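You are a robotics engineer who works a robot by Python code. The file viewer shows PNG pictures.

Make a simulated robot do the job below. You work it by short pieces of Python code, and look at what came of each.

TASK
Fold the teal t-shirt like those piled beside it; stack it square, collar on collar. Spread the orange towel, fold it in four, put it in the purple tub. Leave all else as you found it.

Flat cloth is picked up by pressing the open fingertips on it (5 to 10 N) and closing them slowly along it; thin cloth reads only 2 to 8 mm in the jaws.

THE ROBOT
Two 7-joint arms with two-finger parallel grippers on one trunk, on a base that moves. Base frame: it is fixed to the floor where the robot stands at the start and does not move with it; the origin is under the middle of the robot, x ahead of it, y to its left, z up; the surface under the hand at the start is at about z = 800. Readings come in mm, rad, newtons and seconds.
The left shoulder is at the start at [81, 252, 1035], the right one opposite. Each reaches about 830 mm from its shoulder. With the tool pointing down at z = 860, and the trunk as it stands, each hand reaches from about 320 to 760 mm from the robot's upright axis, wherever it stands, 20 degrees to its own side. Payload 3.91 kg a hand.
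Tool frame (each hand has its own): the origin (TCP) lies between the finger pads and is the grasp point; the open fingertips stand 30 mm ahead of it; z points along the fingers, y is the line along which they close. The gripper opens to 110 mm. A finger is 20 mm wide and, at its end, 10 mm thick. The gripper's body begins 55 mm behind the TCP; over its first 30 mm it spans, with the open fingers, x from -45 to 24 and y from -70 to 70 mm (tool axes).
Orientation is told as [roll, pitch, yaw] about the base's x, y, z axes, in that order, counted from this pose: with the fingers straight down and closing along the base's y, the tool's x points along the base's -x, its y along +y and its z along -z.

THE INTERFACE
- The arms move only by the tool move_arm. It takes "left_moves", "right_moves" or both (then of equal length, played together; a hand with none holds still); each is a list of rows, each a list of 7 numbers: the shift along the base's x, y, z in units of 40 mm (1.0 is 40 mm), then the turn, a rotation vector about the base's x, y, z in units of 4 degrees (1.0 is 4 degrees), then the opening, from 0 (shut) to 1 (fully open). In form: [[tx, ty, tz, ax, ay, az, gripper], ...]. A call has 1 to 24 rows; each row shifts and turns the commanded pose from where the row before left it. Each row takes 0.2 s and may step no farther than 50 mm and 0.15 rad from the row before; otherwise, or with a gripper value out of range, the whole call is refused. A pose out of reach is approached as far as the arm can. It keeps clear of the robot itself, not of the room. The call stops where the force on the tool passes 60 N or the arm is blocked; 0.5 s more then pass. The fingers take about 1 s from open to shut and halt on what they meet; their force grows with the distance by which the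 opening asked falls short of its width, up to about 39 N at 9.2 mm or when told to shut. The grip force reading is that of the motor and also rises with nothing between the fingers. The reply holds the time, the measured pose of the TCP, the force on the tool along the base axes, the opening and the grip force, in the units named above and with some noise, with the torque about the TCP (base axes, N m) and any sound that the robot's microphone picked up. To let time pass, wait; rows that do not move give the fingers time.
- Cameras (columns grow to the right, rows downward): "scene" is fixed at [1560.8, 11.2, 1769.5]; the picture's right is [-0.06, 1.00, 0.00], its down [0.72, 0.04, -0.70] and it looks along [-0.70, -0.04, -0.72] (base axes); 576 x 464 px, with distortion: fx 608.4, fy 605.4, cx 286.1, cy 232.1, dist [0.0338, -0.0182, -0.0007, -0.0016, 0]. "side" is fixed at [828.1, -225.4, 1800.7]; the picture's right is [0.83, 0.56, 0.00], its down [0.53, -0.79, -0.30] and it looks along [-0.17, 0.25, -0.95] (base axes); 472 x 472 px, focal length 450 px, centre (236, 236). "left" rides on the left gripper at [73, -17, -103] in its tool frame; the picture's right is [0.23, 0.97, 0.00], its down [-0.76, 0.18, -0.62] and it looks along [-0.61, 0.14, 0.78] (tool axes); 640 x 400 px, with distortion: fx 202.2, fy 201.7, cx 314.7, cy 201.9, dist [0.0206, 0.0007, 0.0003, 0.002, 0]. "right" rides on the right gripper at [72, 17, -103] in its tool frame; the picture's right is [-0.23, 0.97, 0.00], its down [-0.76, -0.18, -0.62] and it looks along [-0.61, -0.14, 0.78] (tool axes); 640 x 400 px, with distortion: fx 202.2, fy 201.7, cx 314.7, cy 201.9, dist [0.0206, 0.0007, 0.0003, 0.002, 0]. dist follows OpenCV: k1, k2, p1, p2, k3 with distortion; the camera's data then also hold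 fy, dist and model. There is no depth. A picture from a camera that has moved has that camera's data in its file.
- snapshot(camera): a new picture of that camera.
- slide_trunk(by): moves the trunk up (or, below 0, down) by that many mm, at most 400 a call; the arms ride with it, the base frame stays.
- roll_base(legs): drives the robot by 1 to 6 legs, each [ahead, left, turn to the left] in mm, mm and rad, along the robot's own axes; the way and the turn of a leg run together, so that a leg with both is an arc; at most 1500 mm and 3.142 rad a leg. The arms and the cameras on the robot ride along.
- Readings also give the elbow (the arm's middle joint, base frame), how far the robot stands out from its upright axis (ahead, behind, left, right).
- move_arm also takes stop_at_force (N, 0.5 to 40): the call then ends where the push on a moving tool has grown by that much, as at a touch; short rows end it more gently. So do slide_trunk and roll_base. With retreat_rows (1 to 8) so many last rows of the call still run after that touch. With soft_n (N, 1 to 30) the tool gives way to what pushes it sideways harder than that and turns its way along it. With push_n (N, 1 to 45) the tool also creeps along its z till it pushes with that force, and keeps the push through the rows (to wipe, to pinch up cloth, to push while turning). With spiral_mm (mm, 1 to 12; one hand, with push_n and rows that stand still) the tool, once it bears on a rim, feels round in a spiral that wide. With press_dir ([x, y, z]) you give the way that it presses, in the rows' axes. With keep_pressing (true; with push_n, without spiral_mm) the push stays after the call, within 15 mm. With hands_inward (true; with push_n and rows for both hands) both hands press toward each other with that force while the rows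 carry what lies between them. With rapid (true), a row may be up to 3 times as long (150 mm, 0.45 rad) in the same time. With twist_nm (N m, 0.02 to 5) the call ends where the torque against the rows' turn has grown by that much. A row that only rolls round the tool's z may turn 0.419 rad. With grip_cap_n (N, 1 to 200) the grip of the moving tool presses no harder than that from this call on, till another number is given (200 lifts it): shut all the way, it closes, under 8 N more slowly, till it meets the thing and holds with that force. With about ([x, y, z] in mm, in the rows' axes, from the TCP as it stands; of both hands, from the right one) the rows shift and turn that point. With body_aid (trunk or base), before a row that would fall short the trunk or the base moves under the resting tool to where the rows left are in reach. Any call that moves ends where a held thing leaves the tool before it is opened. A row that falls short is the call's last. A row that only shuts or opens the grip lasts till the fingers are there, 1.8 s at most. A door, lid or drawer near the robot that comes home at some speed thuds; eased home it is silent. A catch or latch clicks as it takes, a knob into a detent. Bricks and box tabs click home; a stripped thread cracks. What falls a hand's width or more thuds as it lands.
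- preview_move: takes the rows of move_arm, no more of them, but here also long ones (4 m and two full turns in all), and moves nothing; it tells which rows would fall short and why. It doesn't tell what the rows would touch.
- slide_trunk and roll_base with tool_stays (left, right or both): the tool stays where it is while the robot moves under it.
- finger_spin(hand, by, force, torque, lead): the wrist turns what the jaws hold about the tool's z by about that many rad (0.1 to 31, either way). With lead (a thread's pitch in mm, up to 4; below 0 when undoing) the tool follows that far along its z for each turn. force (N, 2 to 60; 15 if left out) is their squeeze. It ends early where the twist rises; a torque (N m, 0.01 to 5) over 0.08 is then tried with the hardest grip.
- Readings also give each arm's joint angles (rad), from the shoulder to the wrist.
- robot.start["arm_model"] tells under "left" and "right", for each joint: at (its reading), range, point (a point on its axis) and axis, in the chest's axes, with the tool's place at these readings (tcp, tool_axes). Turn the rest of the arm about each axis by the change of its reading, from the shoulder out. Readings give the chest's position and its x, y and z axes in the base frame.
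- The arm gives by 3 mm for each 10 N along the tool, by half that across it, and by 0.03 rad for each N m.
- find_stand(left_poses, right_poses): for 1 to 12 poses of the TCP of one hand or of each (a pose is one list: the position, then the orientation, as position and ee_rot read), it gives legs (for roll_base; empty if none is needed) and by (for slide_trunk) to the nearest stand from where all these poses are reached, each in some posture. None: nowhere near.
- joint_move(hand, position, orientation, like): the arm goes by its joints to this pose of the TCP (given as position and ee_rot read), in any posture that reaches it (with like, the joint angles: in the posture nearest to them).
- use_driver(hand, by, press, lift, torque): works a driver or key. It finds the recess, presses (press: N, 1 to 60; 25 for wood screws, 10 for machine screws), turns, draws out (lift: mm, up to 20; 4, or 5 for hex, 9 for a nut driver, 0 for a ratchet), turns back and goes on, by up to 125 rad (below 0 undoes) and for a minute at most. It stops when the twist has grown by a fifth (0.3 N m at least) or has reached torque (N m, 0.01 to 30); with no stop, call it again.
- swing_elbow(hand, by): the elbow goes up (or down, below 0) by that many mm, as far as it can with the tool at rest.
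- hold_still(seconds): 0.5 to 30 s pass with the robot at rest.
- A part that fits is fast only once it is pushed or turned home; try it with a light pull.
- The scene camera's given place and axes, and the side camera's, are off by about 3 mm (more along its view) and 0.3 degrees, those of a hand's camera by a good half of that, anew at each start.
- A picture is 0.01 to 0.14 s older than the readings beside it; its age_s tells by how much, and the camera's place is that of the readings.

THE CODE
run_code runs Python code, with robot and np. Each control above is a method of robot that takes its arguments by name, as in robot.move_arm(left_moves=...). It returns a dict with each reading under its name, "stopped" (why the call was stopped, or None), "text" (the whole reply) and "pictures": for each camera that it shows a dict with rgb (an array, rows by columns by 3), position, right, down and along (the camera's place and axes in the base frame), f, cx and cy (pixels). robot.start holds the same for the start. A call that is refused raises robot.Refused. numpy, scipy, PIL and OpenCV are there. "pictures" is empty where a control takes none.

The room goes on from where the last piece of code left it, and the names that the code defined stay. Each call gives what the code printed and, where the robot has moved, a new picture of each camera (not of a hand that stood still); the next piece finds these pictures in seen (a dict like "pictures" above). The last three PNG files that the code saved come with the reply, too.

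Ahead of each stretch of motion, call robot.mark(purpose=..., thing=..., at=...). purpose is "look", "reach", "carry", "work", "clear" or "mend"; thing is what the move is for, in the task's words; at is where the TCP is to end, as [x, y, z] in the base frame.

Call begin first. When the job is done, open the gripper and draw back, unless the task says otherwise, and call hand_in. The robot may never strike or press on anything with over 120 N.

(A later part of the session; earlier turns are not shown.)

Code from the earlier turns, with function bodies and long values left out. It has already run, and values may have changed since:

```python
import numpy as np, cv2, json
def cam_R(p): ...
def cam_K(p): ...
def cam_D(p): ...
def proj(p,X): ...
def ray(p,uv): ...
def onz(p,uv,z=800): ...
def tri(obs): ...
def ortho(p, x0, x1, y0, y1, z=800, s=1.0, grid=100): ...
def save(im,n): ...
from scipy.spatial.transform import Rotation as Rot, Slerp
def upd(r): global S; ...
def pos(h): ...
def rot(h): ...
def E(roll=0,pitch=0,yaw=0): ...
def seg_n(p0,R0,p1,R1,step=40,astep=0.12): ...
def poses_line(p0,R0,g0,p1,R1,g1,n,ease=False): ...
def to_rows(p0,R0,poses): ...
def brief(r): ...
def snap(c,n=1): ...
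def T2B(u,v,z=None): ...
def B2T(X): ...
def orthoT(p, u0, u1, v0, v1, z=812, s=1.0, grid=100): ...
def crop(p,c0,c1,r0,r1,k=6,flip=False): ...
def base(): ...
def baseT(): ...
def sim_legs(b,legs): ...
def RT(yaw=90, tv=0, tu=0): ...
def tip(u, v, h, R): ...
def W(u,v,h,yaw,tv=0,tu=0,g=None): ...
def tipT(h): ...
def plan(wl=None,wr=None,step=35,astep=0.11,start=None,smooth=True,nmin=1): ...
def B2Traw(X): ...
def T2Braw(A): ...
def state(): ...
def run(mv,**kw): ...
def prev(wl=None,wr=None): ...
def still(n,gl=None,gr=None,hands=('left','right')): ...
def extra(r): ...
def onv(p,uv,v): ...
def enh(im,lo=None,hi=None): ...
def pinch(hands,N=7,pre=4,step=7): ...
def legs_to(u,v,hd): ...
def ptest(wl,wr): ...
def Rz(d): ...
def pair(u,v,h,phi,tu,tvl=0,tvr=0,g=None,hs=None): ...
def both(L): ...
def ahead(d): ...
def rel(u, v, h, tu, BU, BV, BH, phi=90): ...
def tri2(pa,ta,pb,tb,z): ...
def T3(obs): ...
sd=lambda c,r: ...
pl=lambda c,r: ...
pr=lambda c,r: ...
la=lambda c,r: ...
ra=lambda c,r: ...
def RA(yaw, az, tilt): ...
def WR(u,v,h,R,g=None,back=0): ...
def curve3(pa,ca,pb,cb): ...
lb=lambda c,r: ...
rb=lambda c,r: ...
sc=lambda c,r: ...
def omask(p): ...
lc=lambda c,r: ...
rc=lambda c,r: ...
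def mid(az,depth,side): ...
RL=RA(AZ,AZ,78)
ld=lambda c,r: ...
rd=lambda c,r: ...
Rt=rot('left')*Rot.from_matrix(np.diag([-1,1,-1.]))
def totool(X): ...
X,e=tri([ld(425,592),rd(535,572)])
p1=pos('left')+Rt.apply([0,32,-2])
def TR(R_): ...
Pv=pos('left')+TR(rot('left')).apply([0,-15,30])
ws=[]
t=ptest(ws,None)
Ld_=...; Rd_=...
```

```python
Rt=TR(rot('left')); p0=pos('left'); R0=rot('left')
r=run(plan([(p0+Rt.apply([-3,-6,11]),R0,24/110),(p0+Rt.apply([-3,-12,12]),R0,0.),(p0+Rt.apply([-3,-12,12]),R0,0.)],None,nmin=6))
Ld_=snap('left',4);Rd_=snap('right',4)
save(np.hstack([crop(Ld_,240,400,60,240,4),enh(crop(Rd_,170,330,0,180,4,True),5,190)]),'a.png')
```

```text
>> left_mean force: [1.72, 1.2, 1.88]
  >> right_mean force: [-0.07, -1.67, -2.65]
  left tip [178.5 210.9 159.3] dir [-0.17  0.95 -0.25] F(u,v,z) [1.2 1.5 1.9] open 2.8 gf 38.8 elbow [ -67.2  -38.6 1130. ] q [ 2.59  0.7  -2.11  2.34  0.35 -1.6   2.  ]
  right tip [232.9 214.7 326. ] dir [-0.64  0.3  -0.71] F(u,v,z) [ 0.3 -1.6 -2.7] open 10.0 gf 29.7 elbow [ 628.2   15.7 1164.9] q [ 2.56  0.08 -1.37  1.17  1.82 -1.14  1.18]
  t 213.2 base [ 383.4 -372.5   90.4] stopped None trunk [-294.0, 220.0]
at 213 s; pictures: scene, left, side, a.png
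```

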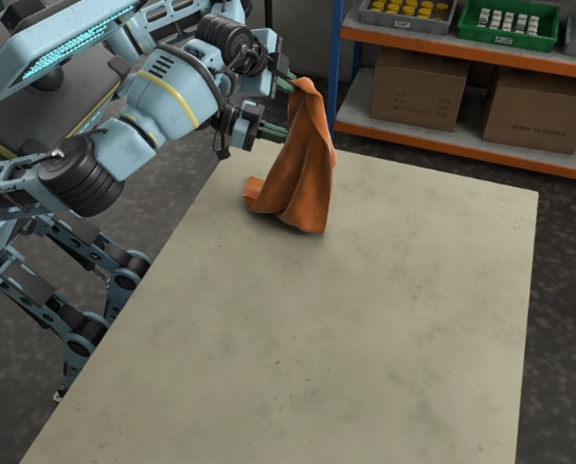

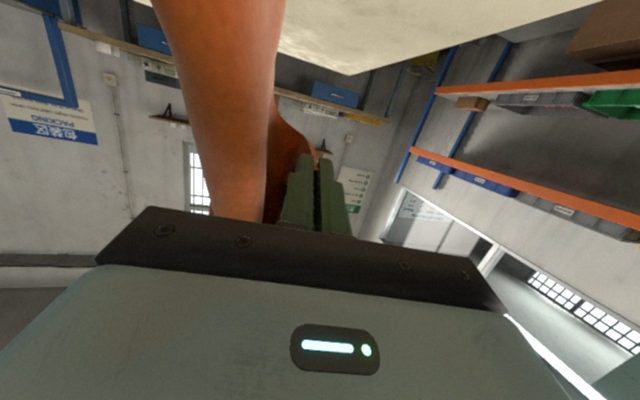

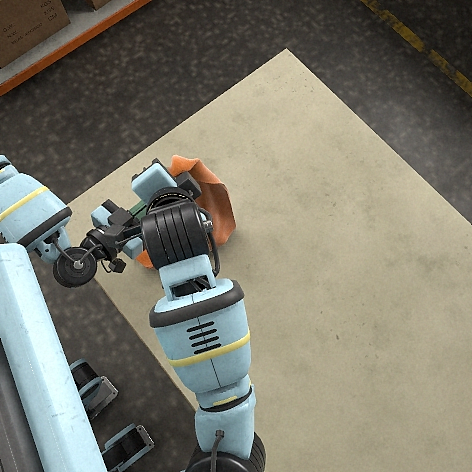

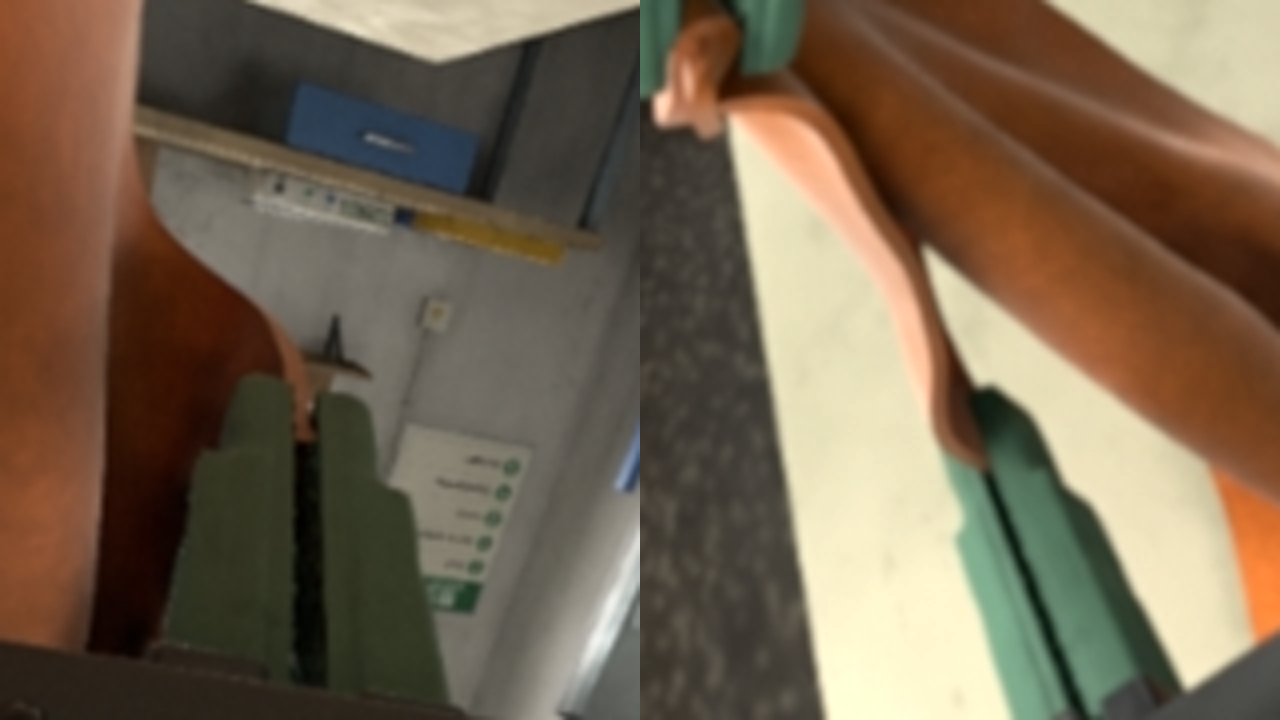

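```python
robot.mark(purpose='work',thing='orange towel: spread it',at=tip(283,60,15,RT(0,35)).tolist())
def Rmix(Ra,Rb,t): return Rot.from_rotvec((Rb*Ra.inv()).as_rotvec()*t)*Ra
RLf=RT(0,62,8); RRf=RT(90,55,-22); RL0=rot('left'); RR0=rot('right')
wl=[WR(178,228,230,Rmix(RL0,RLf,.3)),WR(218,275,340,Rmix(RL0,RLf,.7)),WR(284,350,450,RLf)]
wr=[WR(305,228,350,Rmix(RR0,RRf,.3)),WR(402,275,395,Rmix(RR0,RRf,.7)),WR(480,350,450,RRf)]
dl=[W(284,440,420,0,70,8),W(284,260,230,0,50,6),W(284,60,15,0,25,4)]
dr=[W(480,440,420,90,66,-20),W(480,260,230,90,35,-15),W(480,60,20,90,8,-10)]
t=ptest(wl+dl,wr+dr); print(t)
if 'every' in t:
    r=run(plan(wl,wr,step=26,astep=0.10))
```

```text
every row is in reach;
  left tip [284.4 349.1 449.7] dir [ 0.14  0.87 -0.46] F(u,v,z) [1.1 0.4 1.1] open 2.6 gf 38.8 elbow [  44.2  -16.7 1203. ] q [ 2.7   0.34 -1.43  1.19  1.21 -1.23 -0.73]
  right tip [479.8 350.6 450.3] dir [-0.37  0.76 -0.53] F(u,v,z) [-0.1 -1.1 -3.6] open 9.6 gf 28.6 elbow [ 726.2  -19.  1201. ] q [ 2.7   0.38 -1.42  1.05  1.55 -1.15  0.58]
  t 217.5 base [ 383.4 -372.5   90.4] stopped None trunk [-294.0, 220.0]
at 217 s; pictures: scene, right, left, side
```

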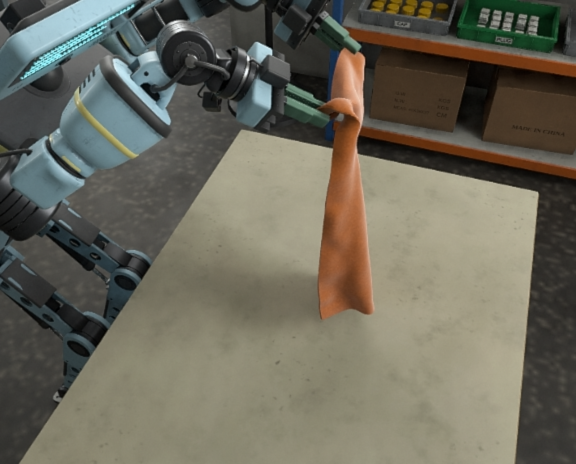

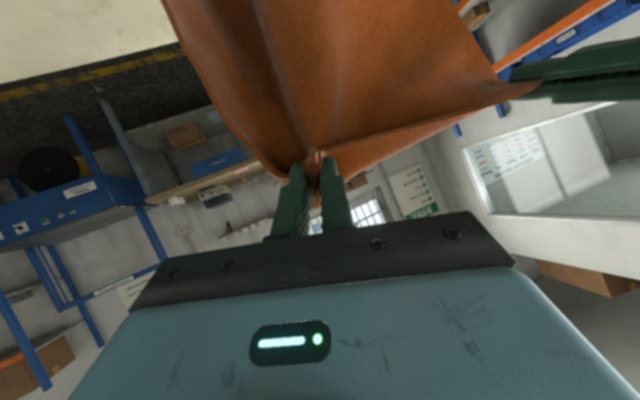

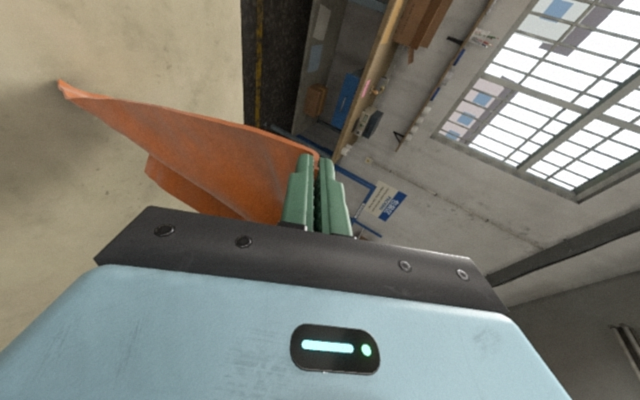

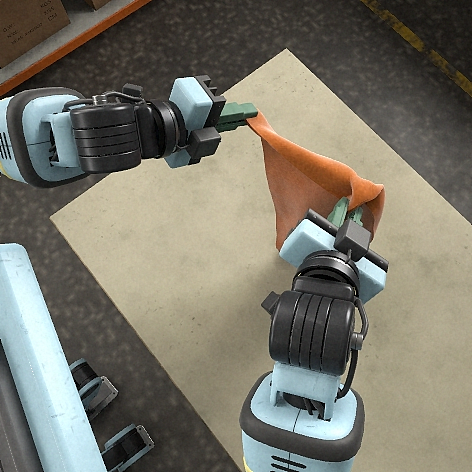

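```python
Le_=snap('left',4);SC=snap('scene',4);SD=snap('side',4)
save(np.hstack([crop(SC,290,410,30,340,3),np.pad(crop(SD,235,405,95,275,4),((0,210),(0,0),(0,0)))]),'a.png'); save(crop(Le_,30,330,50,240,4),'b.png')
for n,a in dict(c1=(57,81),c2=(146,171)).items():
    for m,bq in dict(s1=(322,318),s2=(373,313),s3=(319,280)).items(): print(n,m,T3([(Le_,np.array(a,float)),(SC,np.array(bq,float))]))
```

```text
c1 s1 (array([430., 369., -86.]), [[-11.5, 5.0], [8.7, -0.8]])
c1 s2 (array([411., 419., -76.]), [[23.0, -7.2], [-16.9, 0.8]])
c1 s3 (array([397., 348.,  -5.]), [[-12.9, 5.6], [8.5, -0.8]])
c2 s1 (array([545., 384.,  68.]), [[-3.2, 2.2], [4.1, -0.2]])
c2 s2 (array([528., 427.,  78.]), [[17.7, -10.2], [-21.6, 0.8]])
c2 s3 (array([502., 364., 120.]), [[-4.0, 2.8], [4.4, -0.3]])
at 220 s; pictures: a.png, b.png
```

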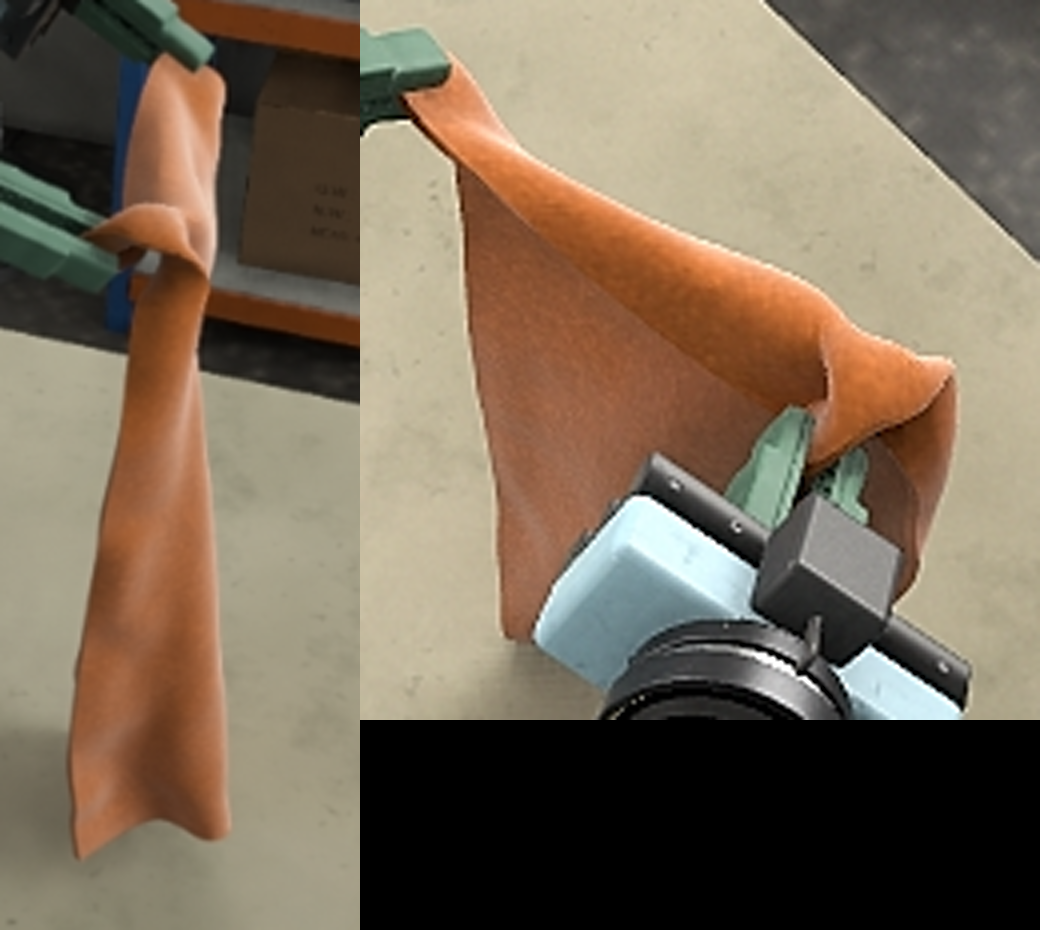

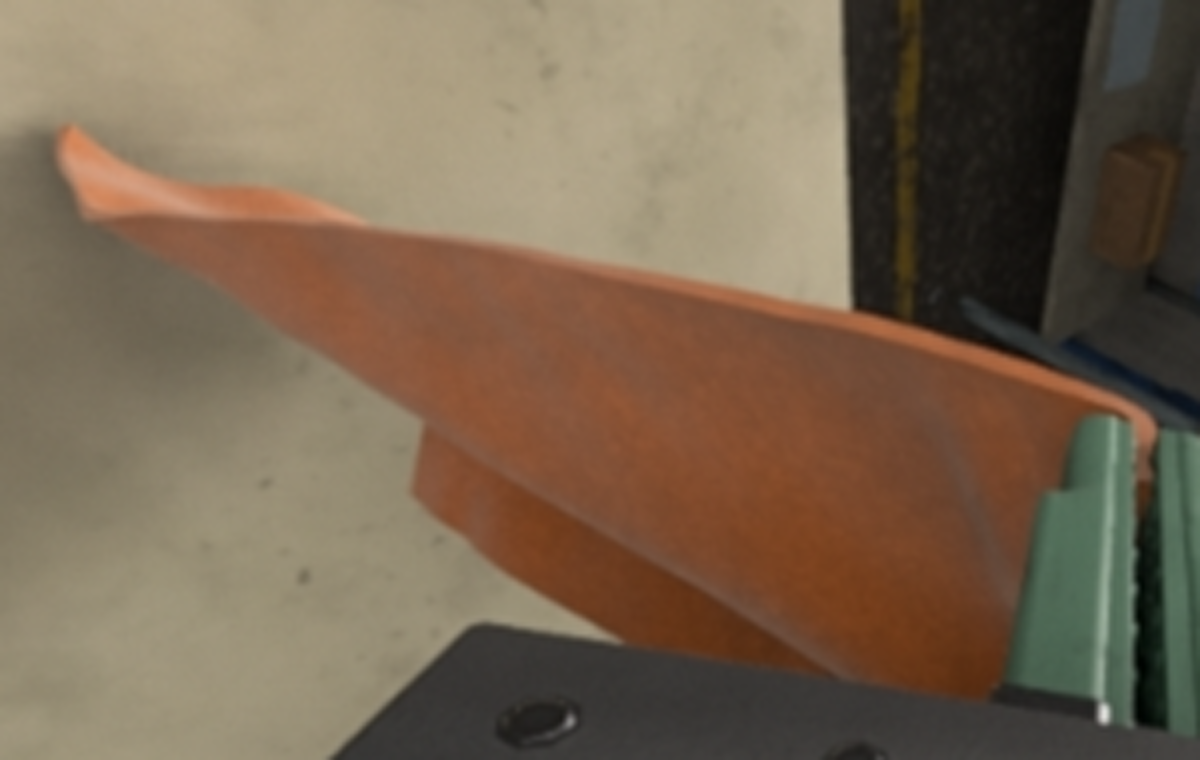

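```python
import inspect
state()
ps=snap('scene',3); pd=snap('side',3)
from PIL import Image
Image.fromarray(np.asarray(ps['rgb']).astype(np.uint8)).resize((1152,928)).save('scene_now.png')
Image.fromarray(np.asarray(pd['rgb']).astype(np.uint8)).resize((944,944)).save('side_now.png')
```

```text
left tip [284.4 349.1 449.7] dir [ 0.14  0.87 -0.46] F(u,v,z) [1.1 0.4 1.1] open 2.6 gf 38.8 elbow [  44.2  -16.7 1203. ] q [ 2.7   0.34 -1.43  1.19  1.21 -1.23 -0.73]
  right tip [479.8 350.6 450.3] dir [-0.37  0.76 -0.53] F(u,v,z) [-0.1 -1.1 -3.6] open 9.6 gf 28.6 elbow [ 726.2  -19.  1201. ] q [ 2.7   0.38 -1.42  1.05  1.55 -1.15  0.58]
  t 217.5 base [ 383.4 -372.5   90.4] stopped None trunk [-294.0, 220.0]
at 222 s; pictures: scene_now.png, side_now.png
```

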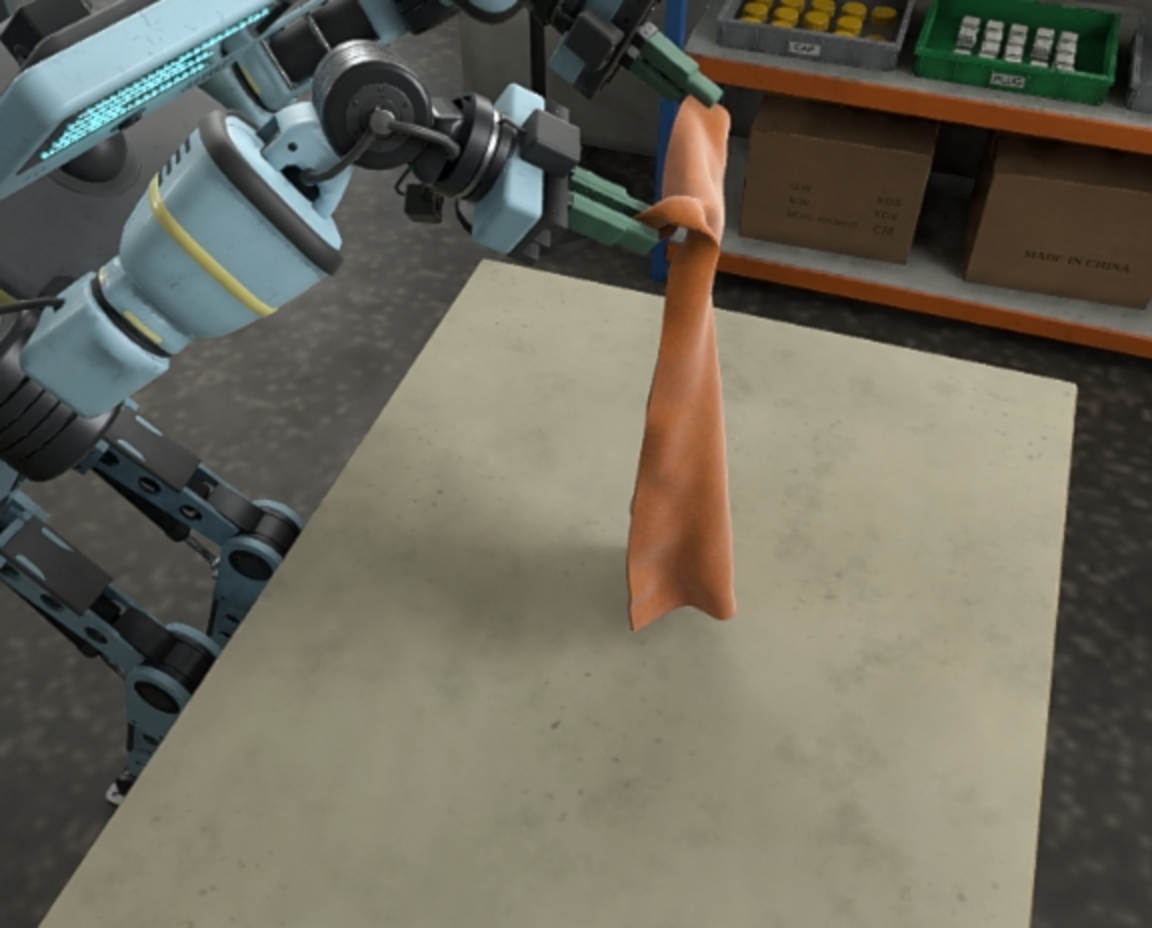

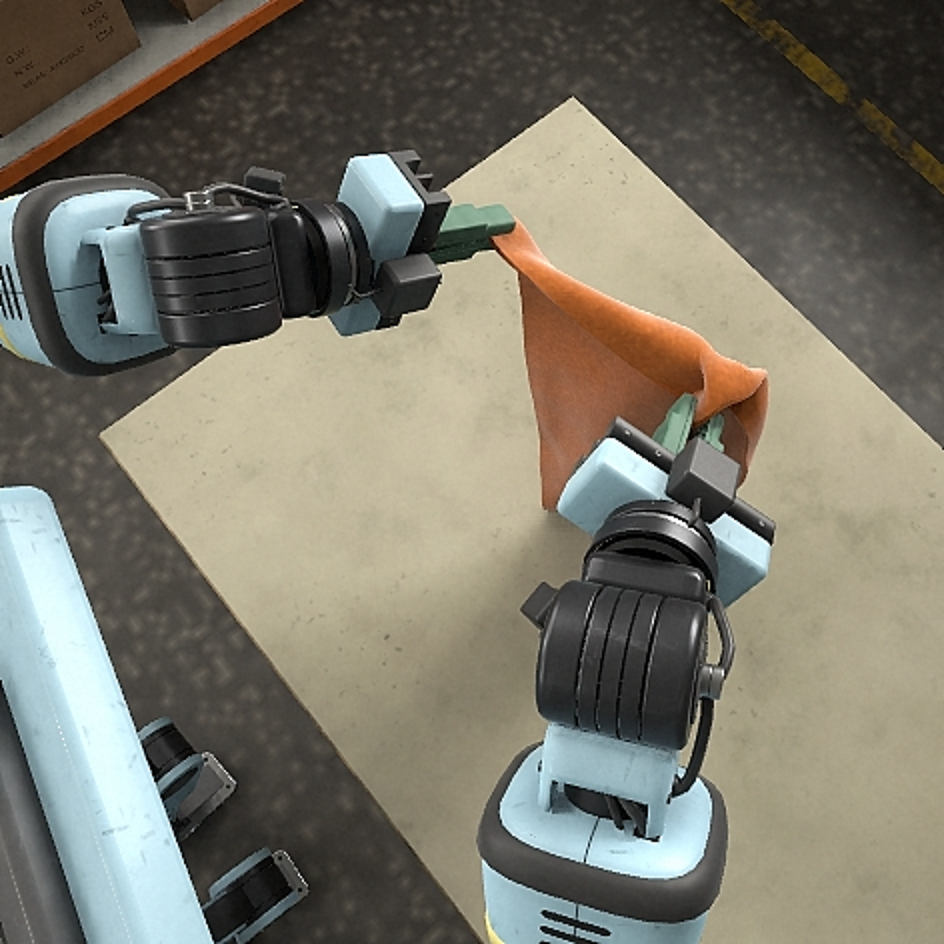

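```python
pl=snap('left',2); pr=snap('right',2)
save(cv2.resize(pl['rgb'],None,fx=1.6,fy=1.6,interpolation=cv2.INTER_CUBIC),'l.png'); save(cv2.resize(pr['rgb'],None,fx=1.6,fy=1.6,interpolation=cv2.INTER_CUBIC),'r.png')
dl=[W(284,450,440,0,70,8),W(284,420,385,0,66,8),W(284,260,230,0,50,6),W(284,130,95,0,35,4)]
dr=[W(480,450,440,90,66,-20),W(480,420,385,90,60,-20),W(480,260,230,90,35,-15),W(480,130,95,90,18,-12)]
print(ptest(dl,dr))
```

```text
every row is in reach;
at 222 s; pictures: scene, side, l.png, r.png
```

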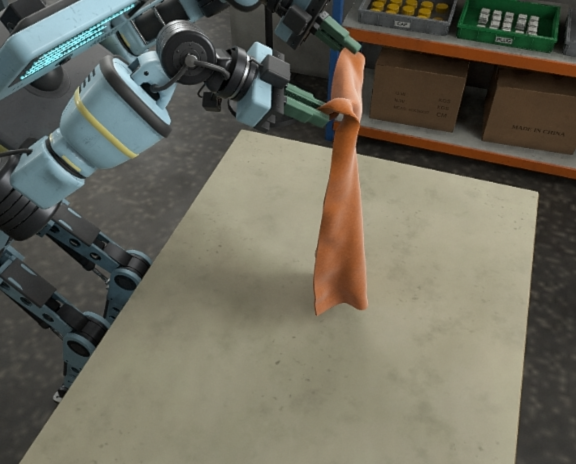

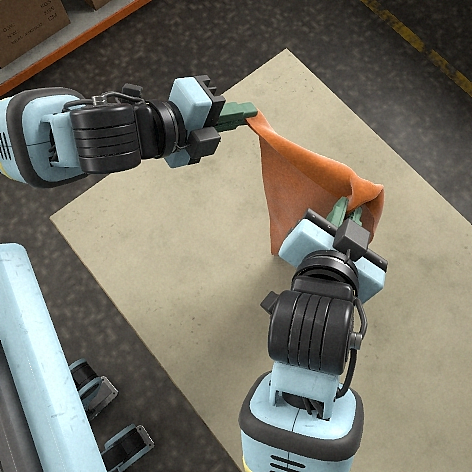

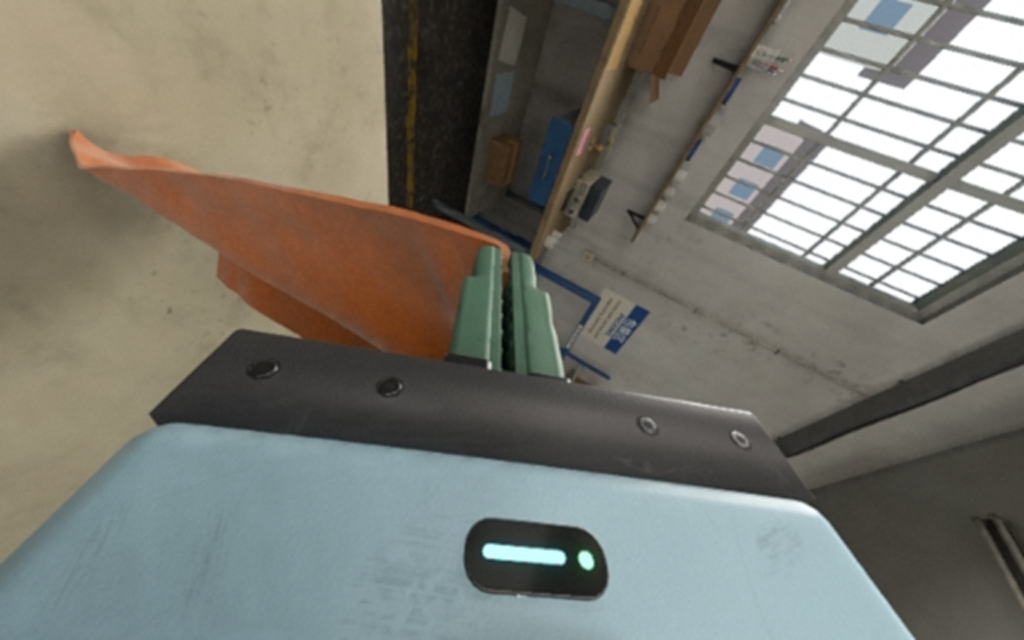

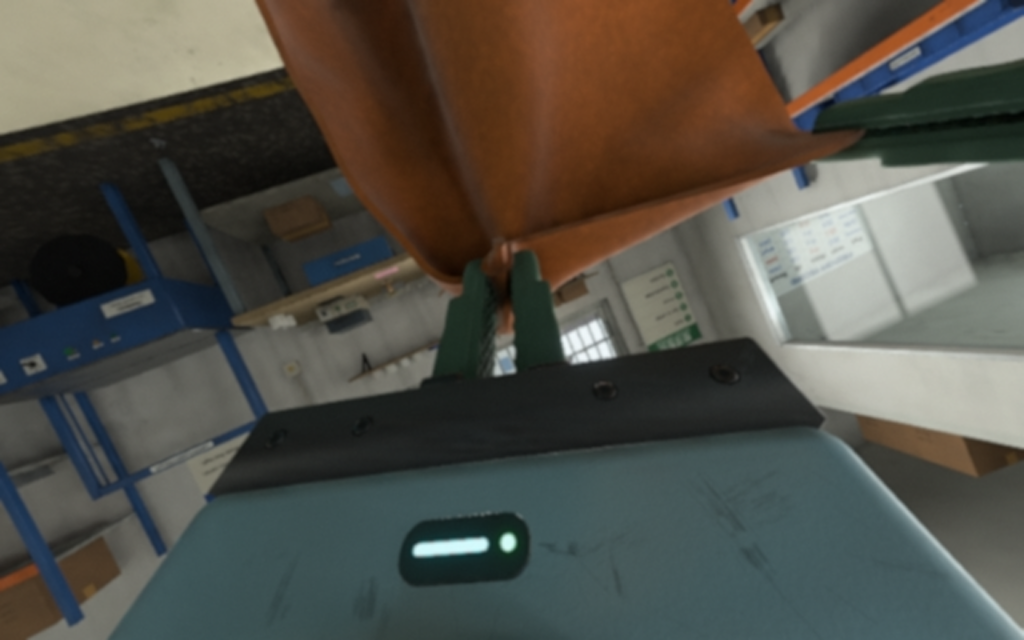

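```python
dl=[W(284,470,450,0,70,8),W(284,440,400,0,67,8),W(284,260,225,0,50,6)]
dr=[W(480,470,450,90,66,-20),W(480,440,400,90,61,-20),W(480,260,225,90,35,-15)]
print(ptest(dl,dr))
robot.mark(purpose='work',thing='orange towel (spread it flat)',at=[float(x) for x in W(284,60,15,0,25,4)[0]])
r=run(plan(dl,dr,step=28))
ps=snap('scene',2); pd=snap('side',2)
save(cv2.resize(ps['rgb'],None,fx=2,fy=2,interpolation=cv2.INTER_CUBIC),'a.png'); save(orthoT(pd,100,750,-50,650,z=803,s=1.4),'b.png')
```

```text
right : row 1 (row 1: the arm is stretched; short by 11.0 mm and 0.017 rad
  >> right hand out of reach, approached as far as the arm can: row 3 (row 3: the arm is stretched; short by 4.0 mm and 0.0 rad)
  left tip [283.7 449.5 450.6] dir [ 0.14  0.91 -0.39] F(u,v,z) [1.1 0.8 1.2] open 2.6 gf 39.3 elbow [ 140.1    4.1 1187.1] q [ 2.62  0.05 -1.38  0.53  1.21 -0.98 -1.1 ]
  right tip [479.8 444.3 451.1] dir [-0.35  0.82 -0.45] F(u,v,z) [-0.1 -1.1 -3.6] open 9.6 gf 29.5 elbow [ 583.7   -4.2 1198. ] q [ 2.67 -0.05 -1.42  0.13  1.73 -1.   -0.01]
  t 223.2 base [ 383.4 -372.5   90.4] stopped None trunk [-294.0, 220.0]
at 223 s; pictures: scene, right, left, side, a.png, b.png
```

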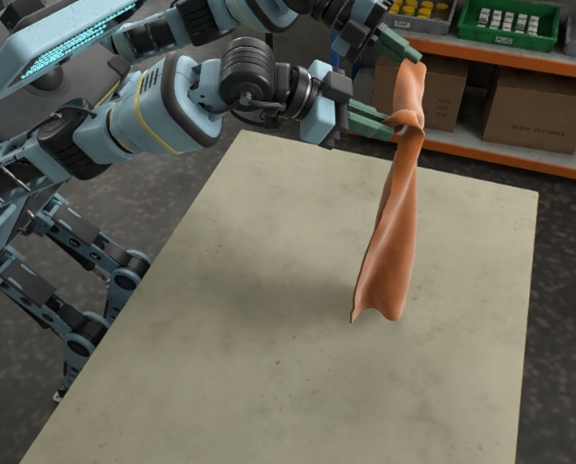

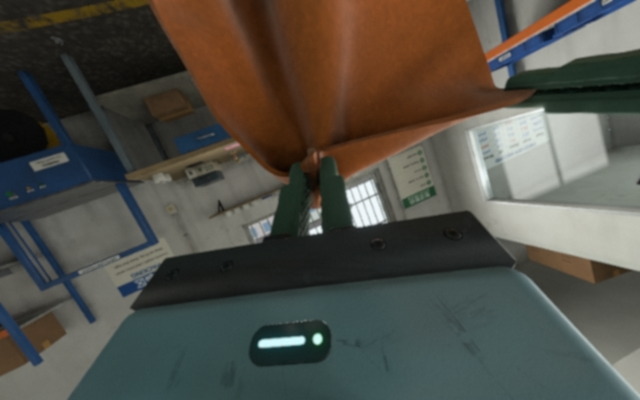

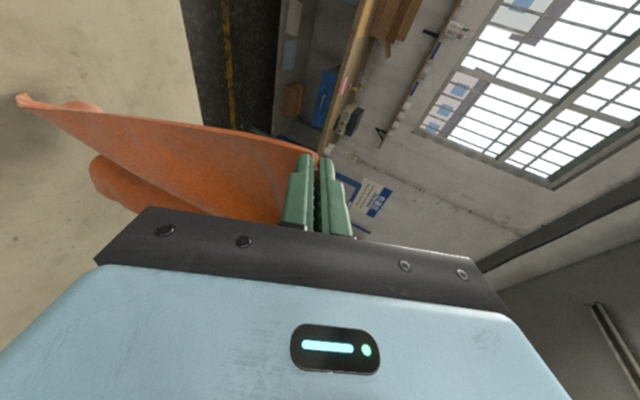

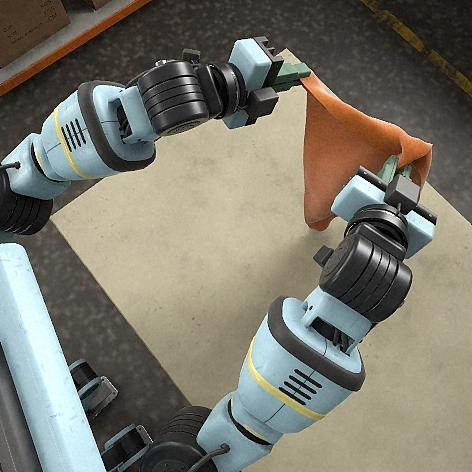

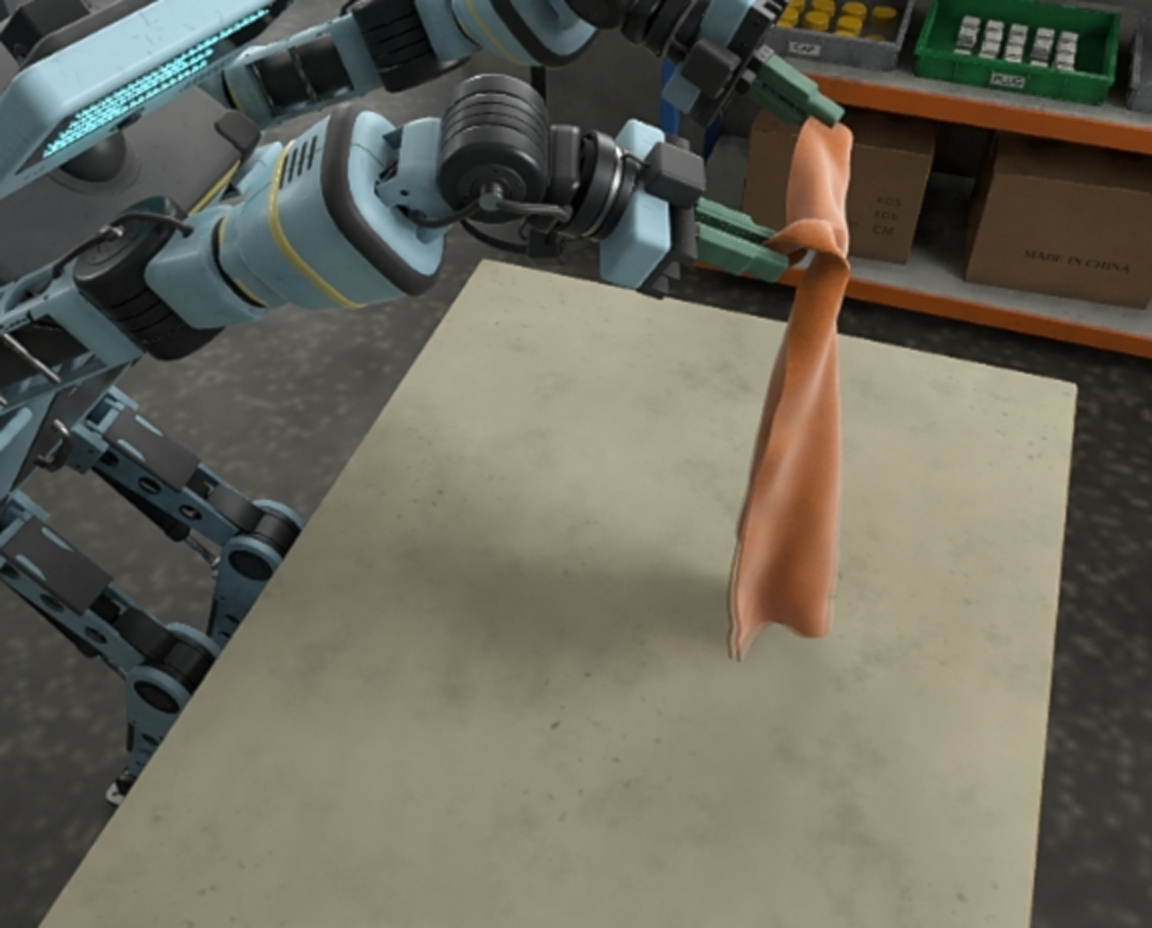

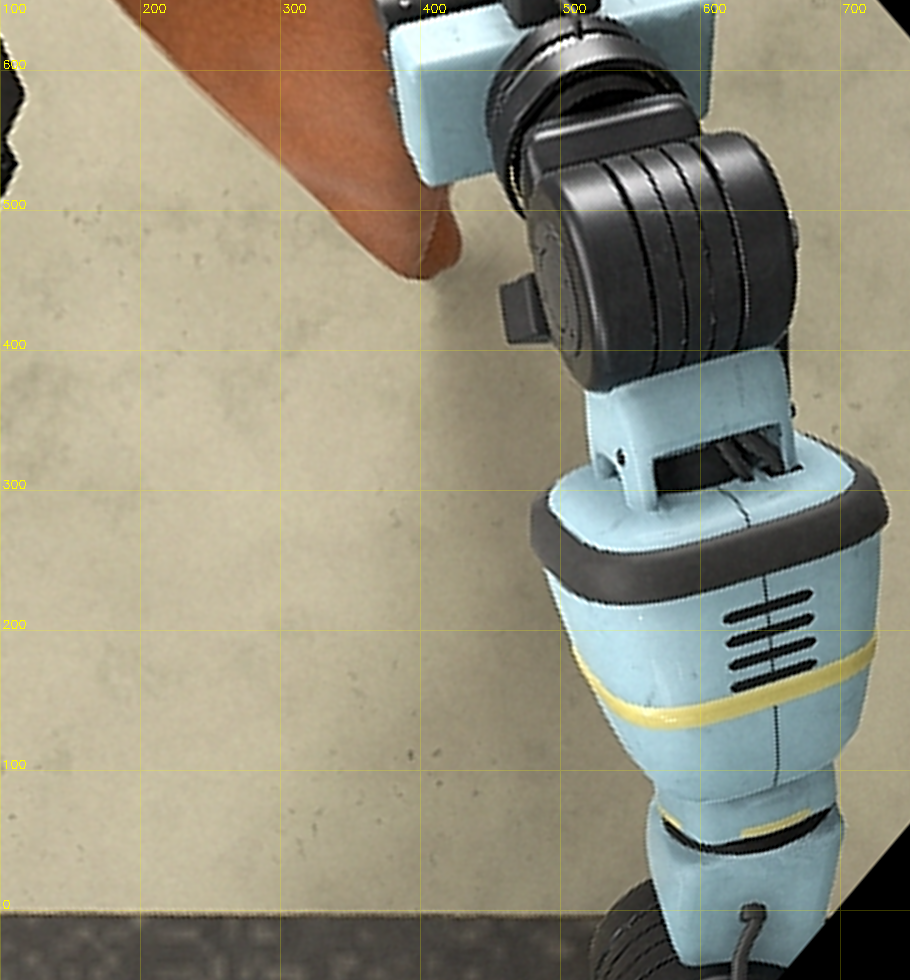

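```python
dl=[W(284,430,410,0,66,8),W(284,260,232,0,50,6)]
dr=[W(480,430,410,90,61,-20),W(480,260,232,90,35,-15)]
t=ptest(dl,dr); print(t)
assert 'every' in t
r=run(plan(dl,dr,step=24))
ps=snap('scene',2); pd=snap('side',2)
save(cv2.resize(ps['rgb'],None,fx=2,fy=2,interpolation=cv2.INTER_CUBIC),'a.png'); save(orthoT(pd,100,750,-50,650,z=803,s=1.4),'b.png')
```

```text
every row is in reach;
  left tip [283.6 260.  232. ] dir [ 0.1   0.77 -0.63] F(u,v,z) [1.2 0.4 0.8] open 2.6 gf 38.9 elbow [ -26.6  -12.7 1130.8] q [ 2.5   0.57 -1.56  1.87  1.07 -1.34 -0.24]
  right tip [480.3 259.  230.8] dir [-0.26  0.55 -0.79] F(u,v,z) [ 0.2 -0.8 -2.3] open 9.6 gf 28.2 elbow [ 796.   -19.3 1136. ] q [ 2.52  0.61 -1.55  1.69  1.48 -1.24  1.06]
  t 228.8 base [ 383.4 -372.5   90.4] stopped None trunk [-294.0, 220.0]
at 229 s; pictures: scene, right, left, side, a.png, b.png
```

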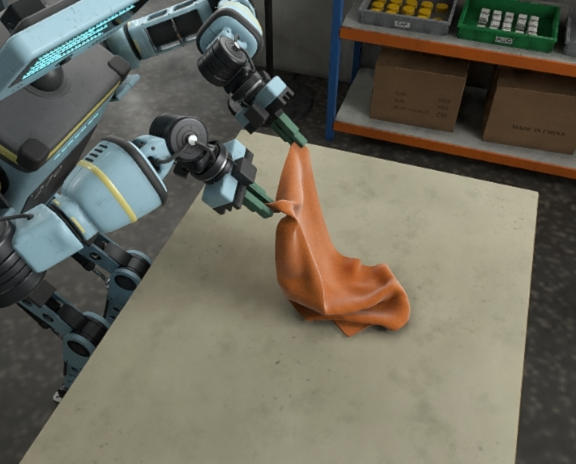

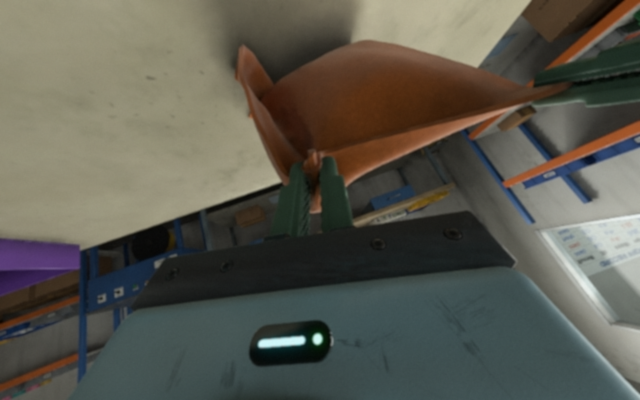

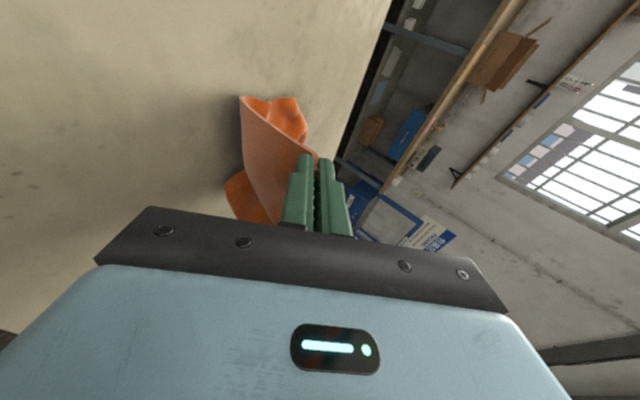

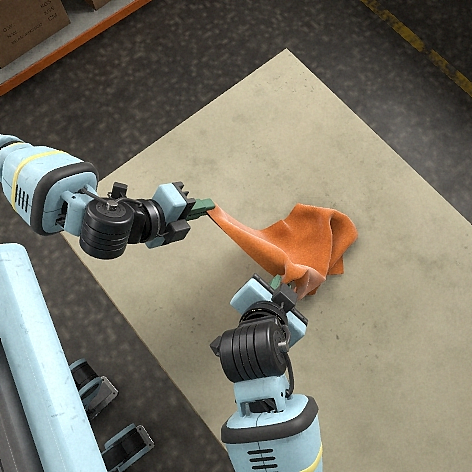

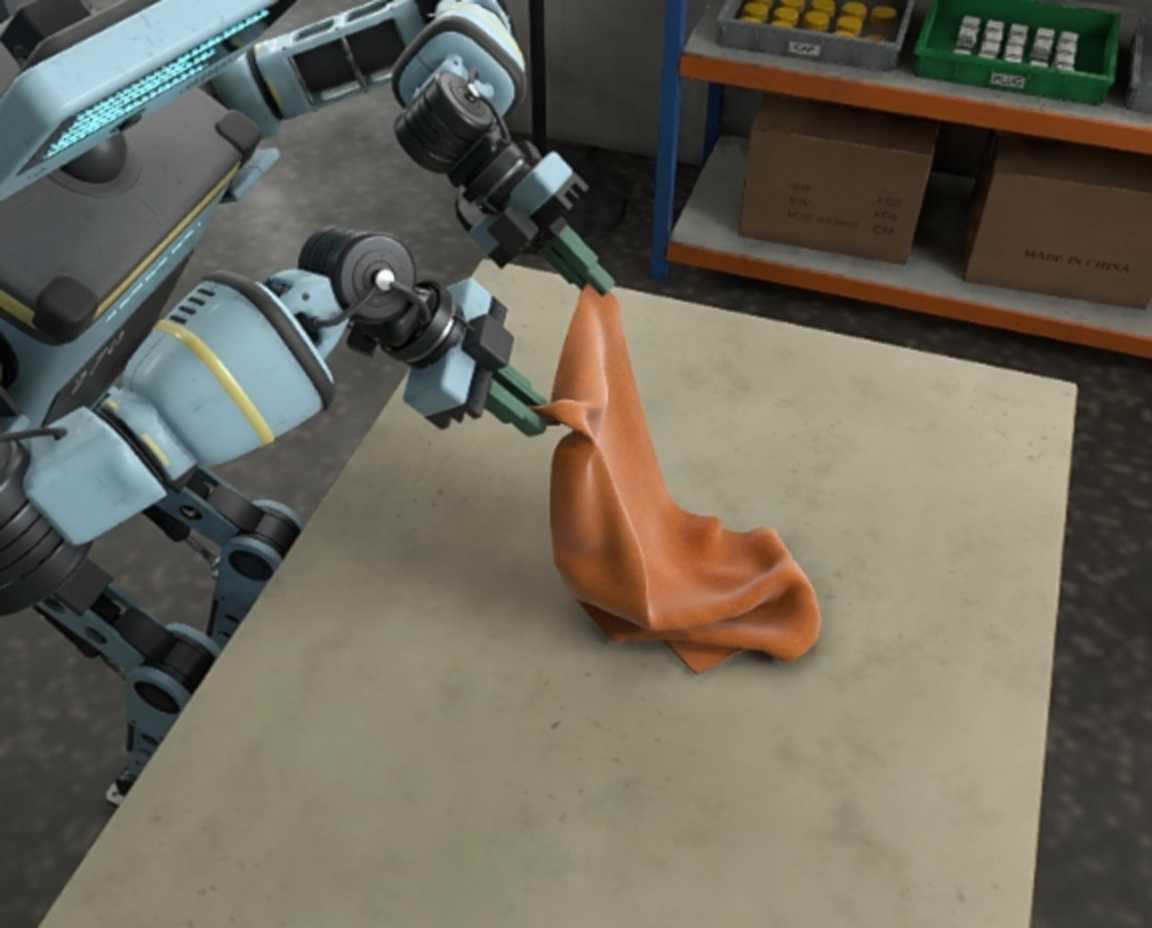

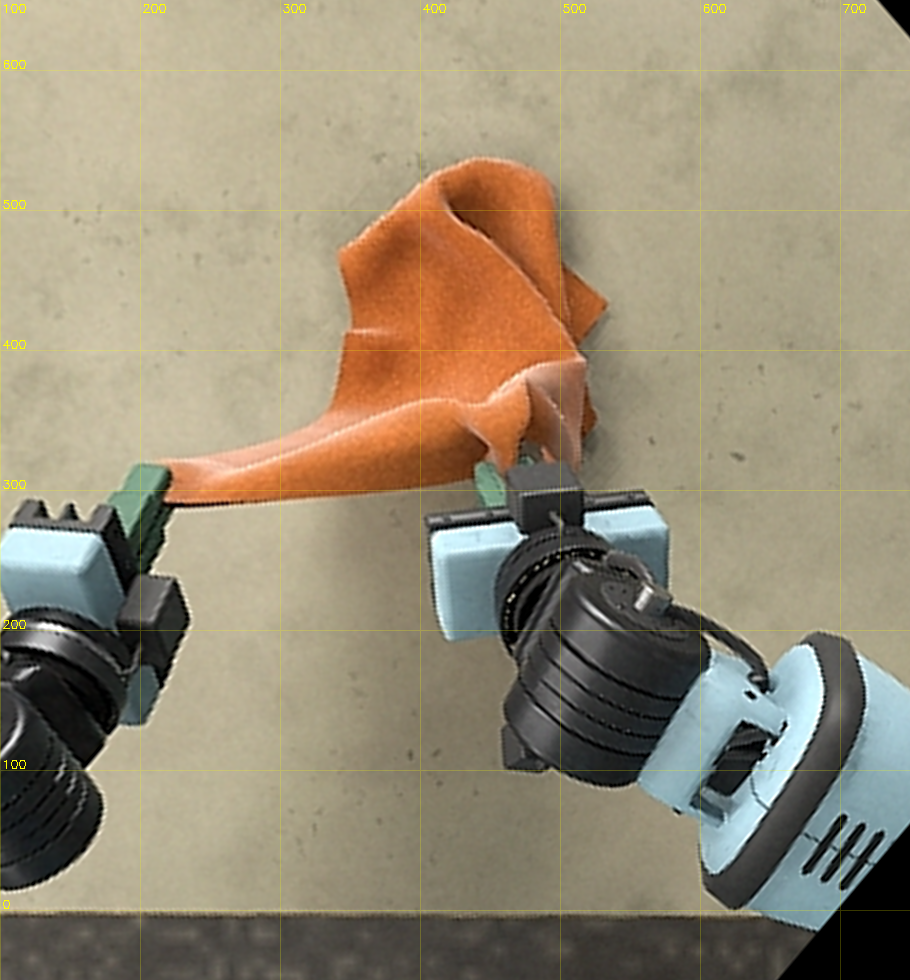

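```python
dl=[W(284,140,140,0,38,5),W(284,45,18,0,22,4)]
dr=[W(480,140,145,90,20,-12),W(480,45,28,90,6,-8)]
t=ptest(dl,dr); print(t)
assert 'every' in t
r=run(plan(dl,dr,step=26))
ps=snap('scene',2); pd=snap('side',2)
save(crop(ps,170,430,180,400,4),'a.png'); save(orthoT(pd,100,750,-50,650,z=803,s=1.4),'b.png')
```

```text
every row is in reach;
  left tip [285.2  45.3  18.4] dir [ 0.07  0.37 -0.93] F(u,v,z) [0.5 0.4 0.3] open 2.6 gf 39.1 elbow [ -36.2   -1.  1053.9] q [ 2.25  0.6  -1.7   2.39  1.17 -1.48  0.24]
  right tip [479.7  45.8  28.5] dir [-0.14  0.1  -0.99] F(u,v,z) [-0.2  0.6 -0.4] open 9.6 gf 27.9 elbow [ 815.   -16.3 1077.9] q [ 2.35  0.67 -1.73  2.22  1.56 -1.31  1.56]
  t 232.2 base [ 383.4 -372.5   90.4] stopped None trunk [-294.0, 220.0]
at 232 s; pictures: scene, right, left, side, a.png, b.png
```

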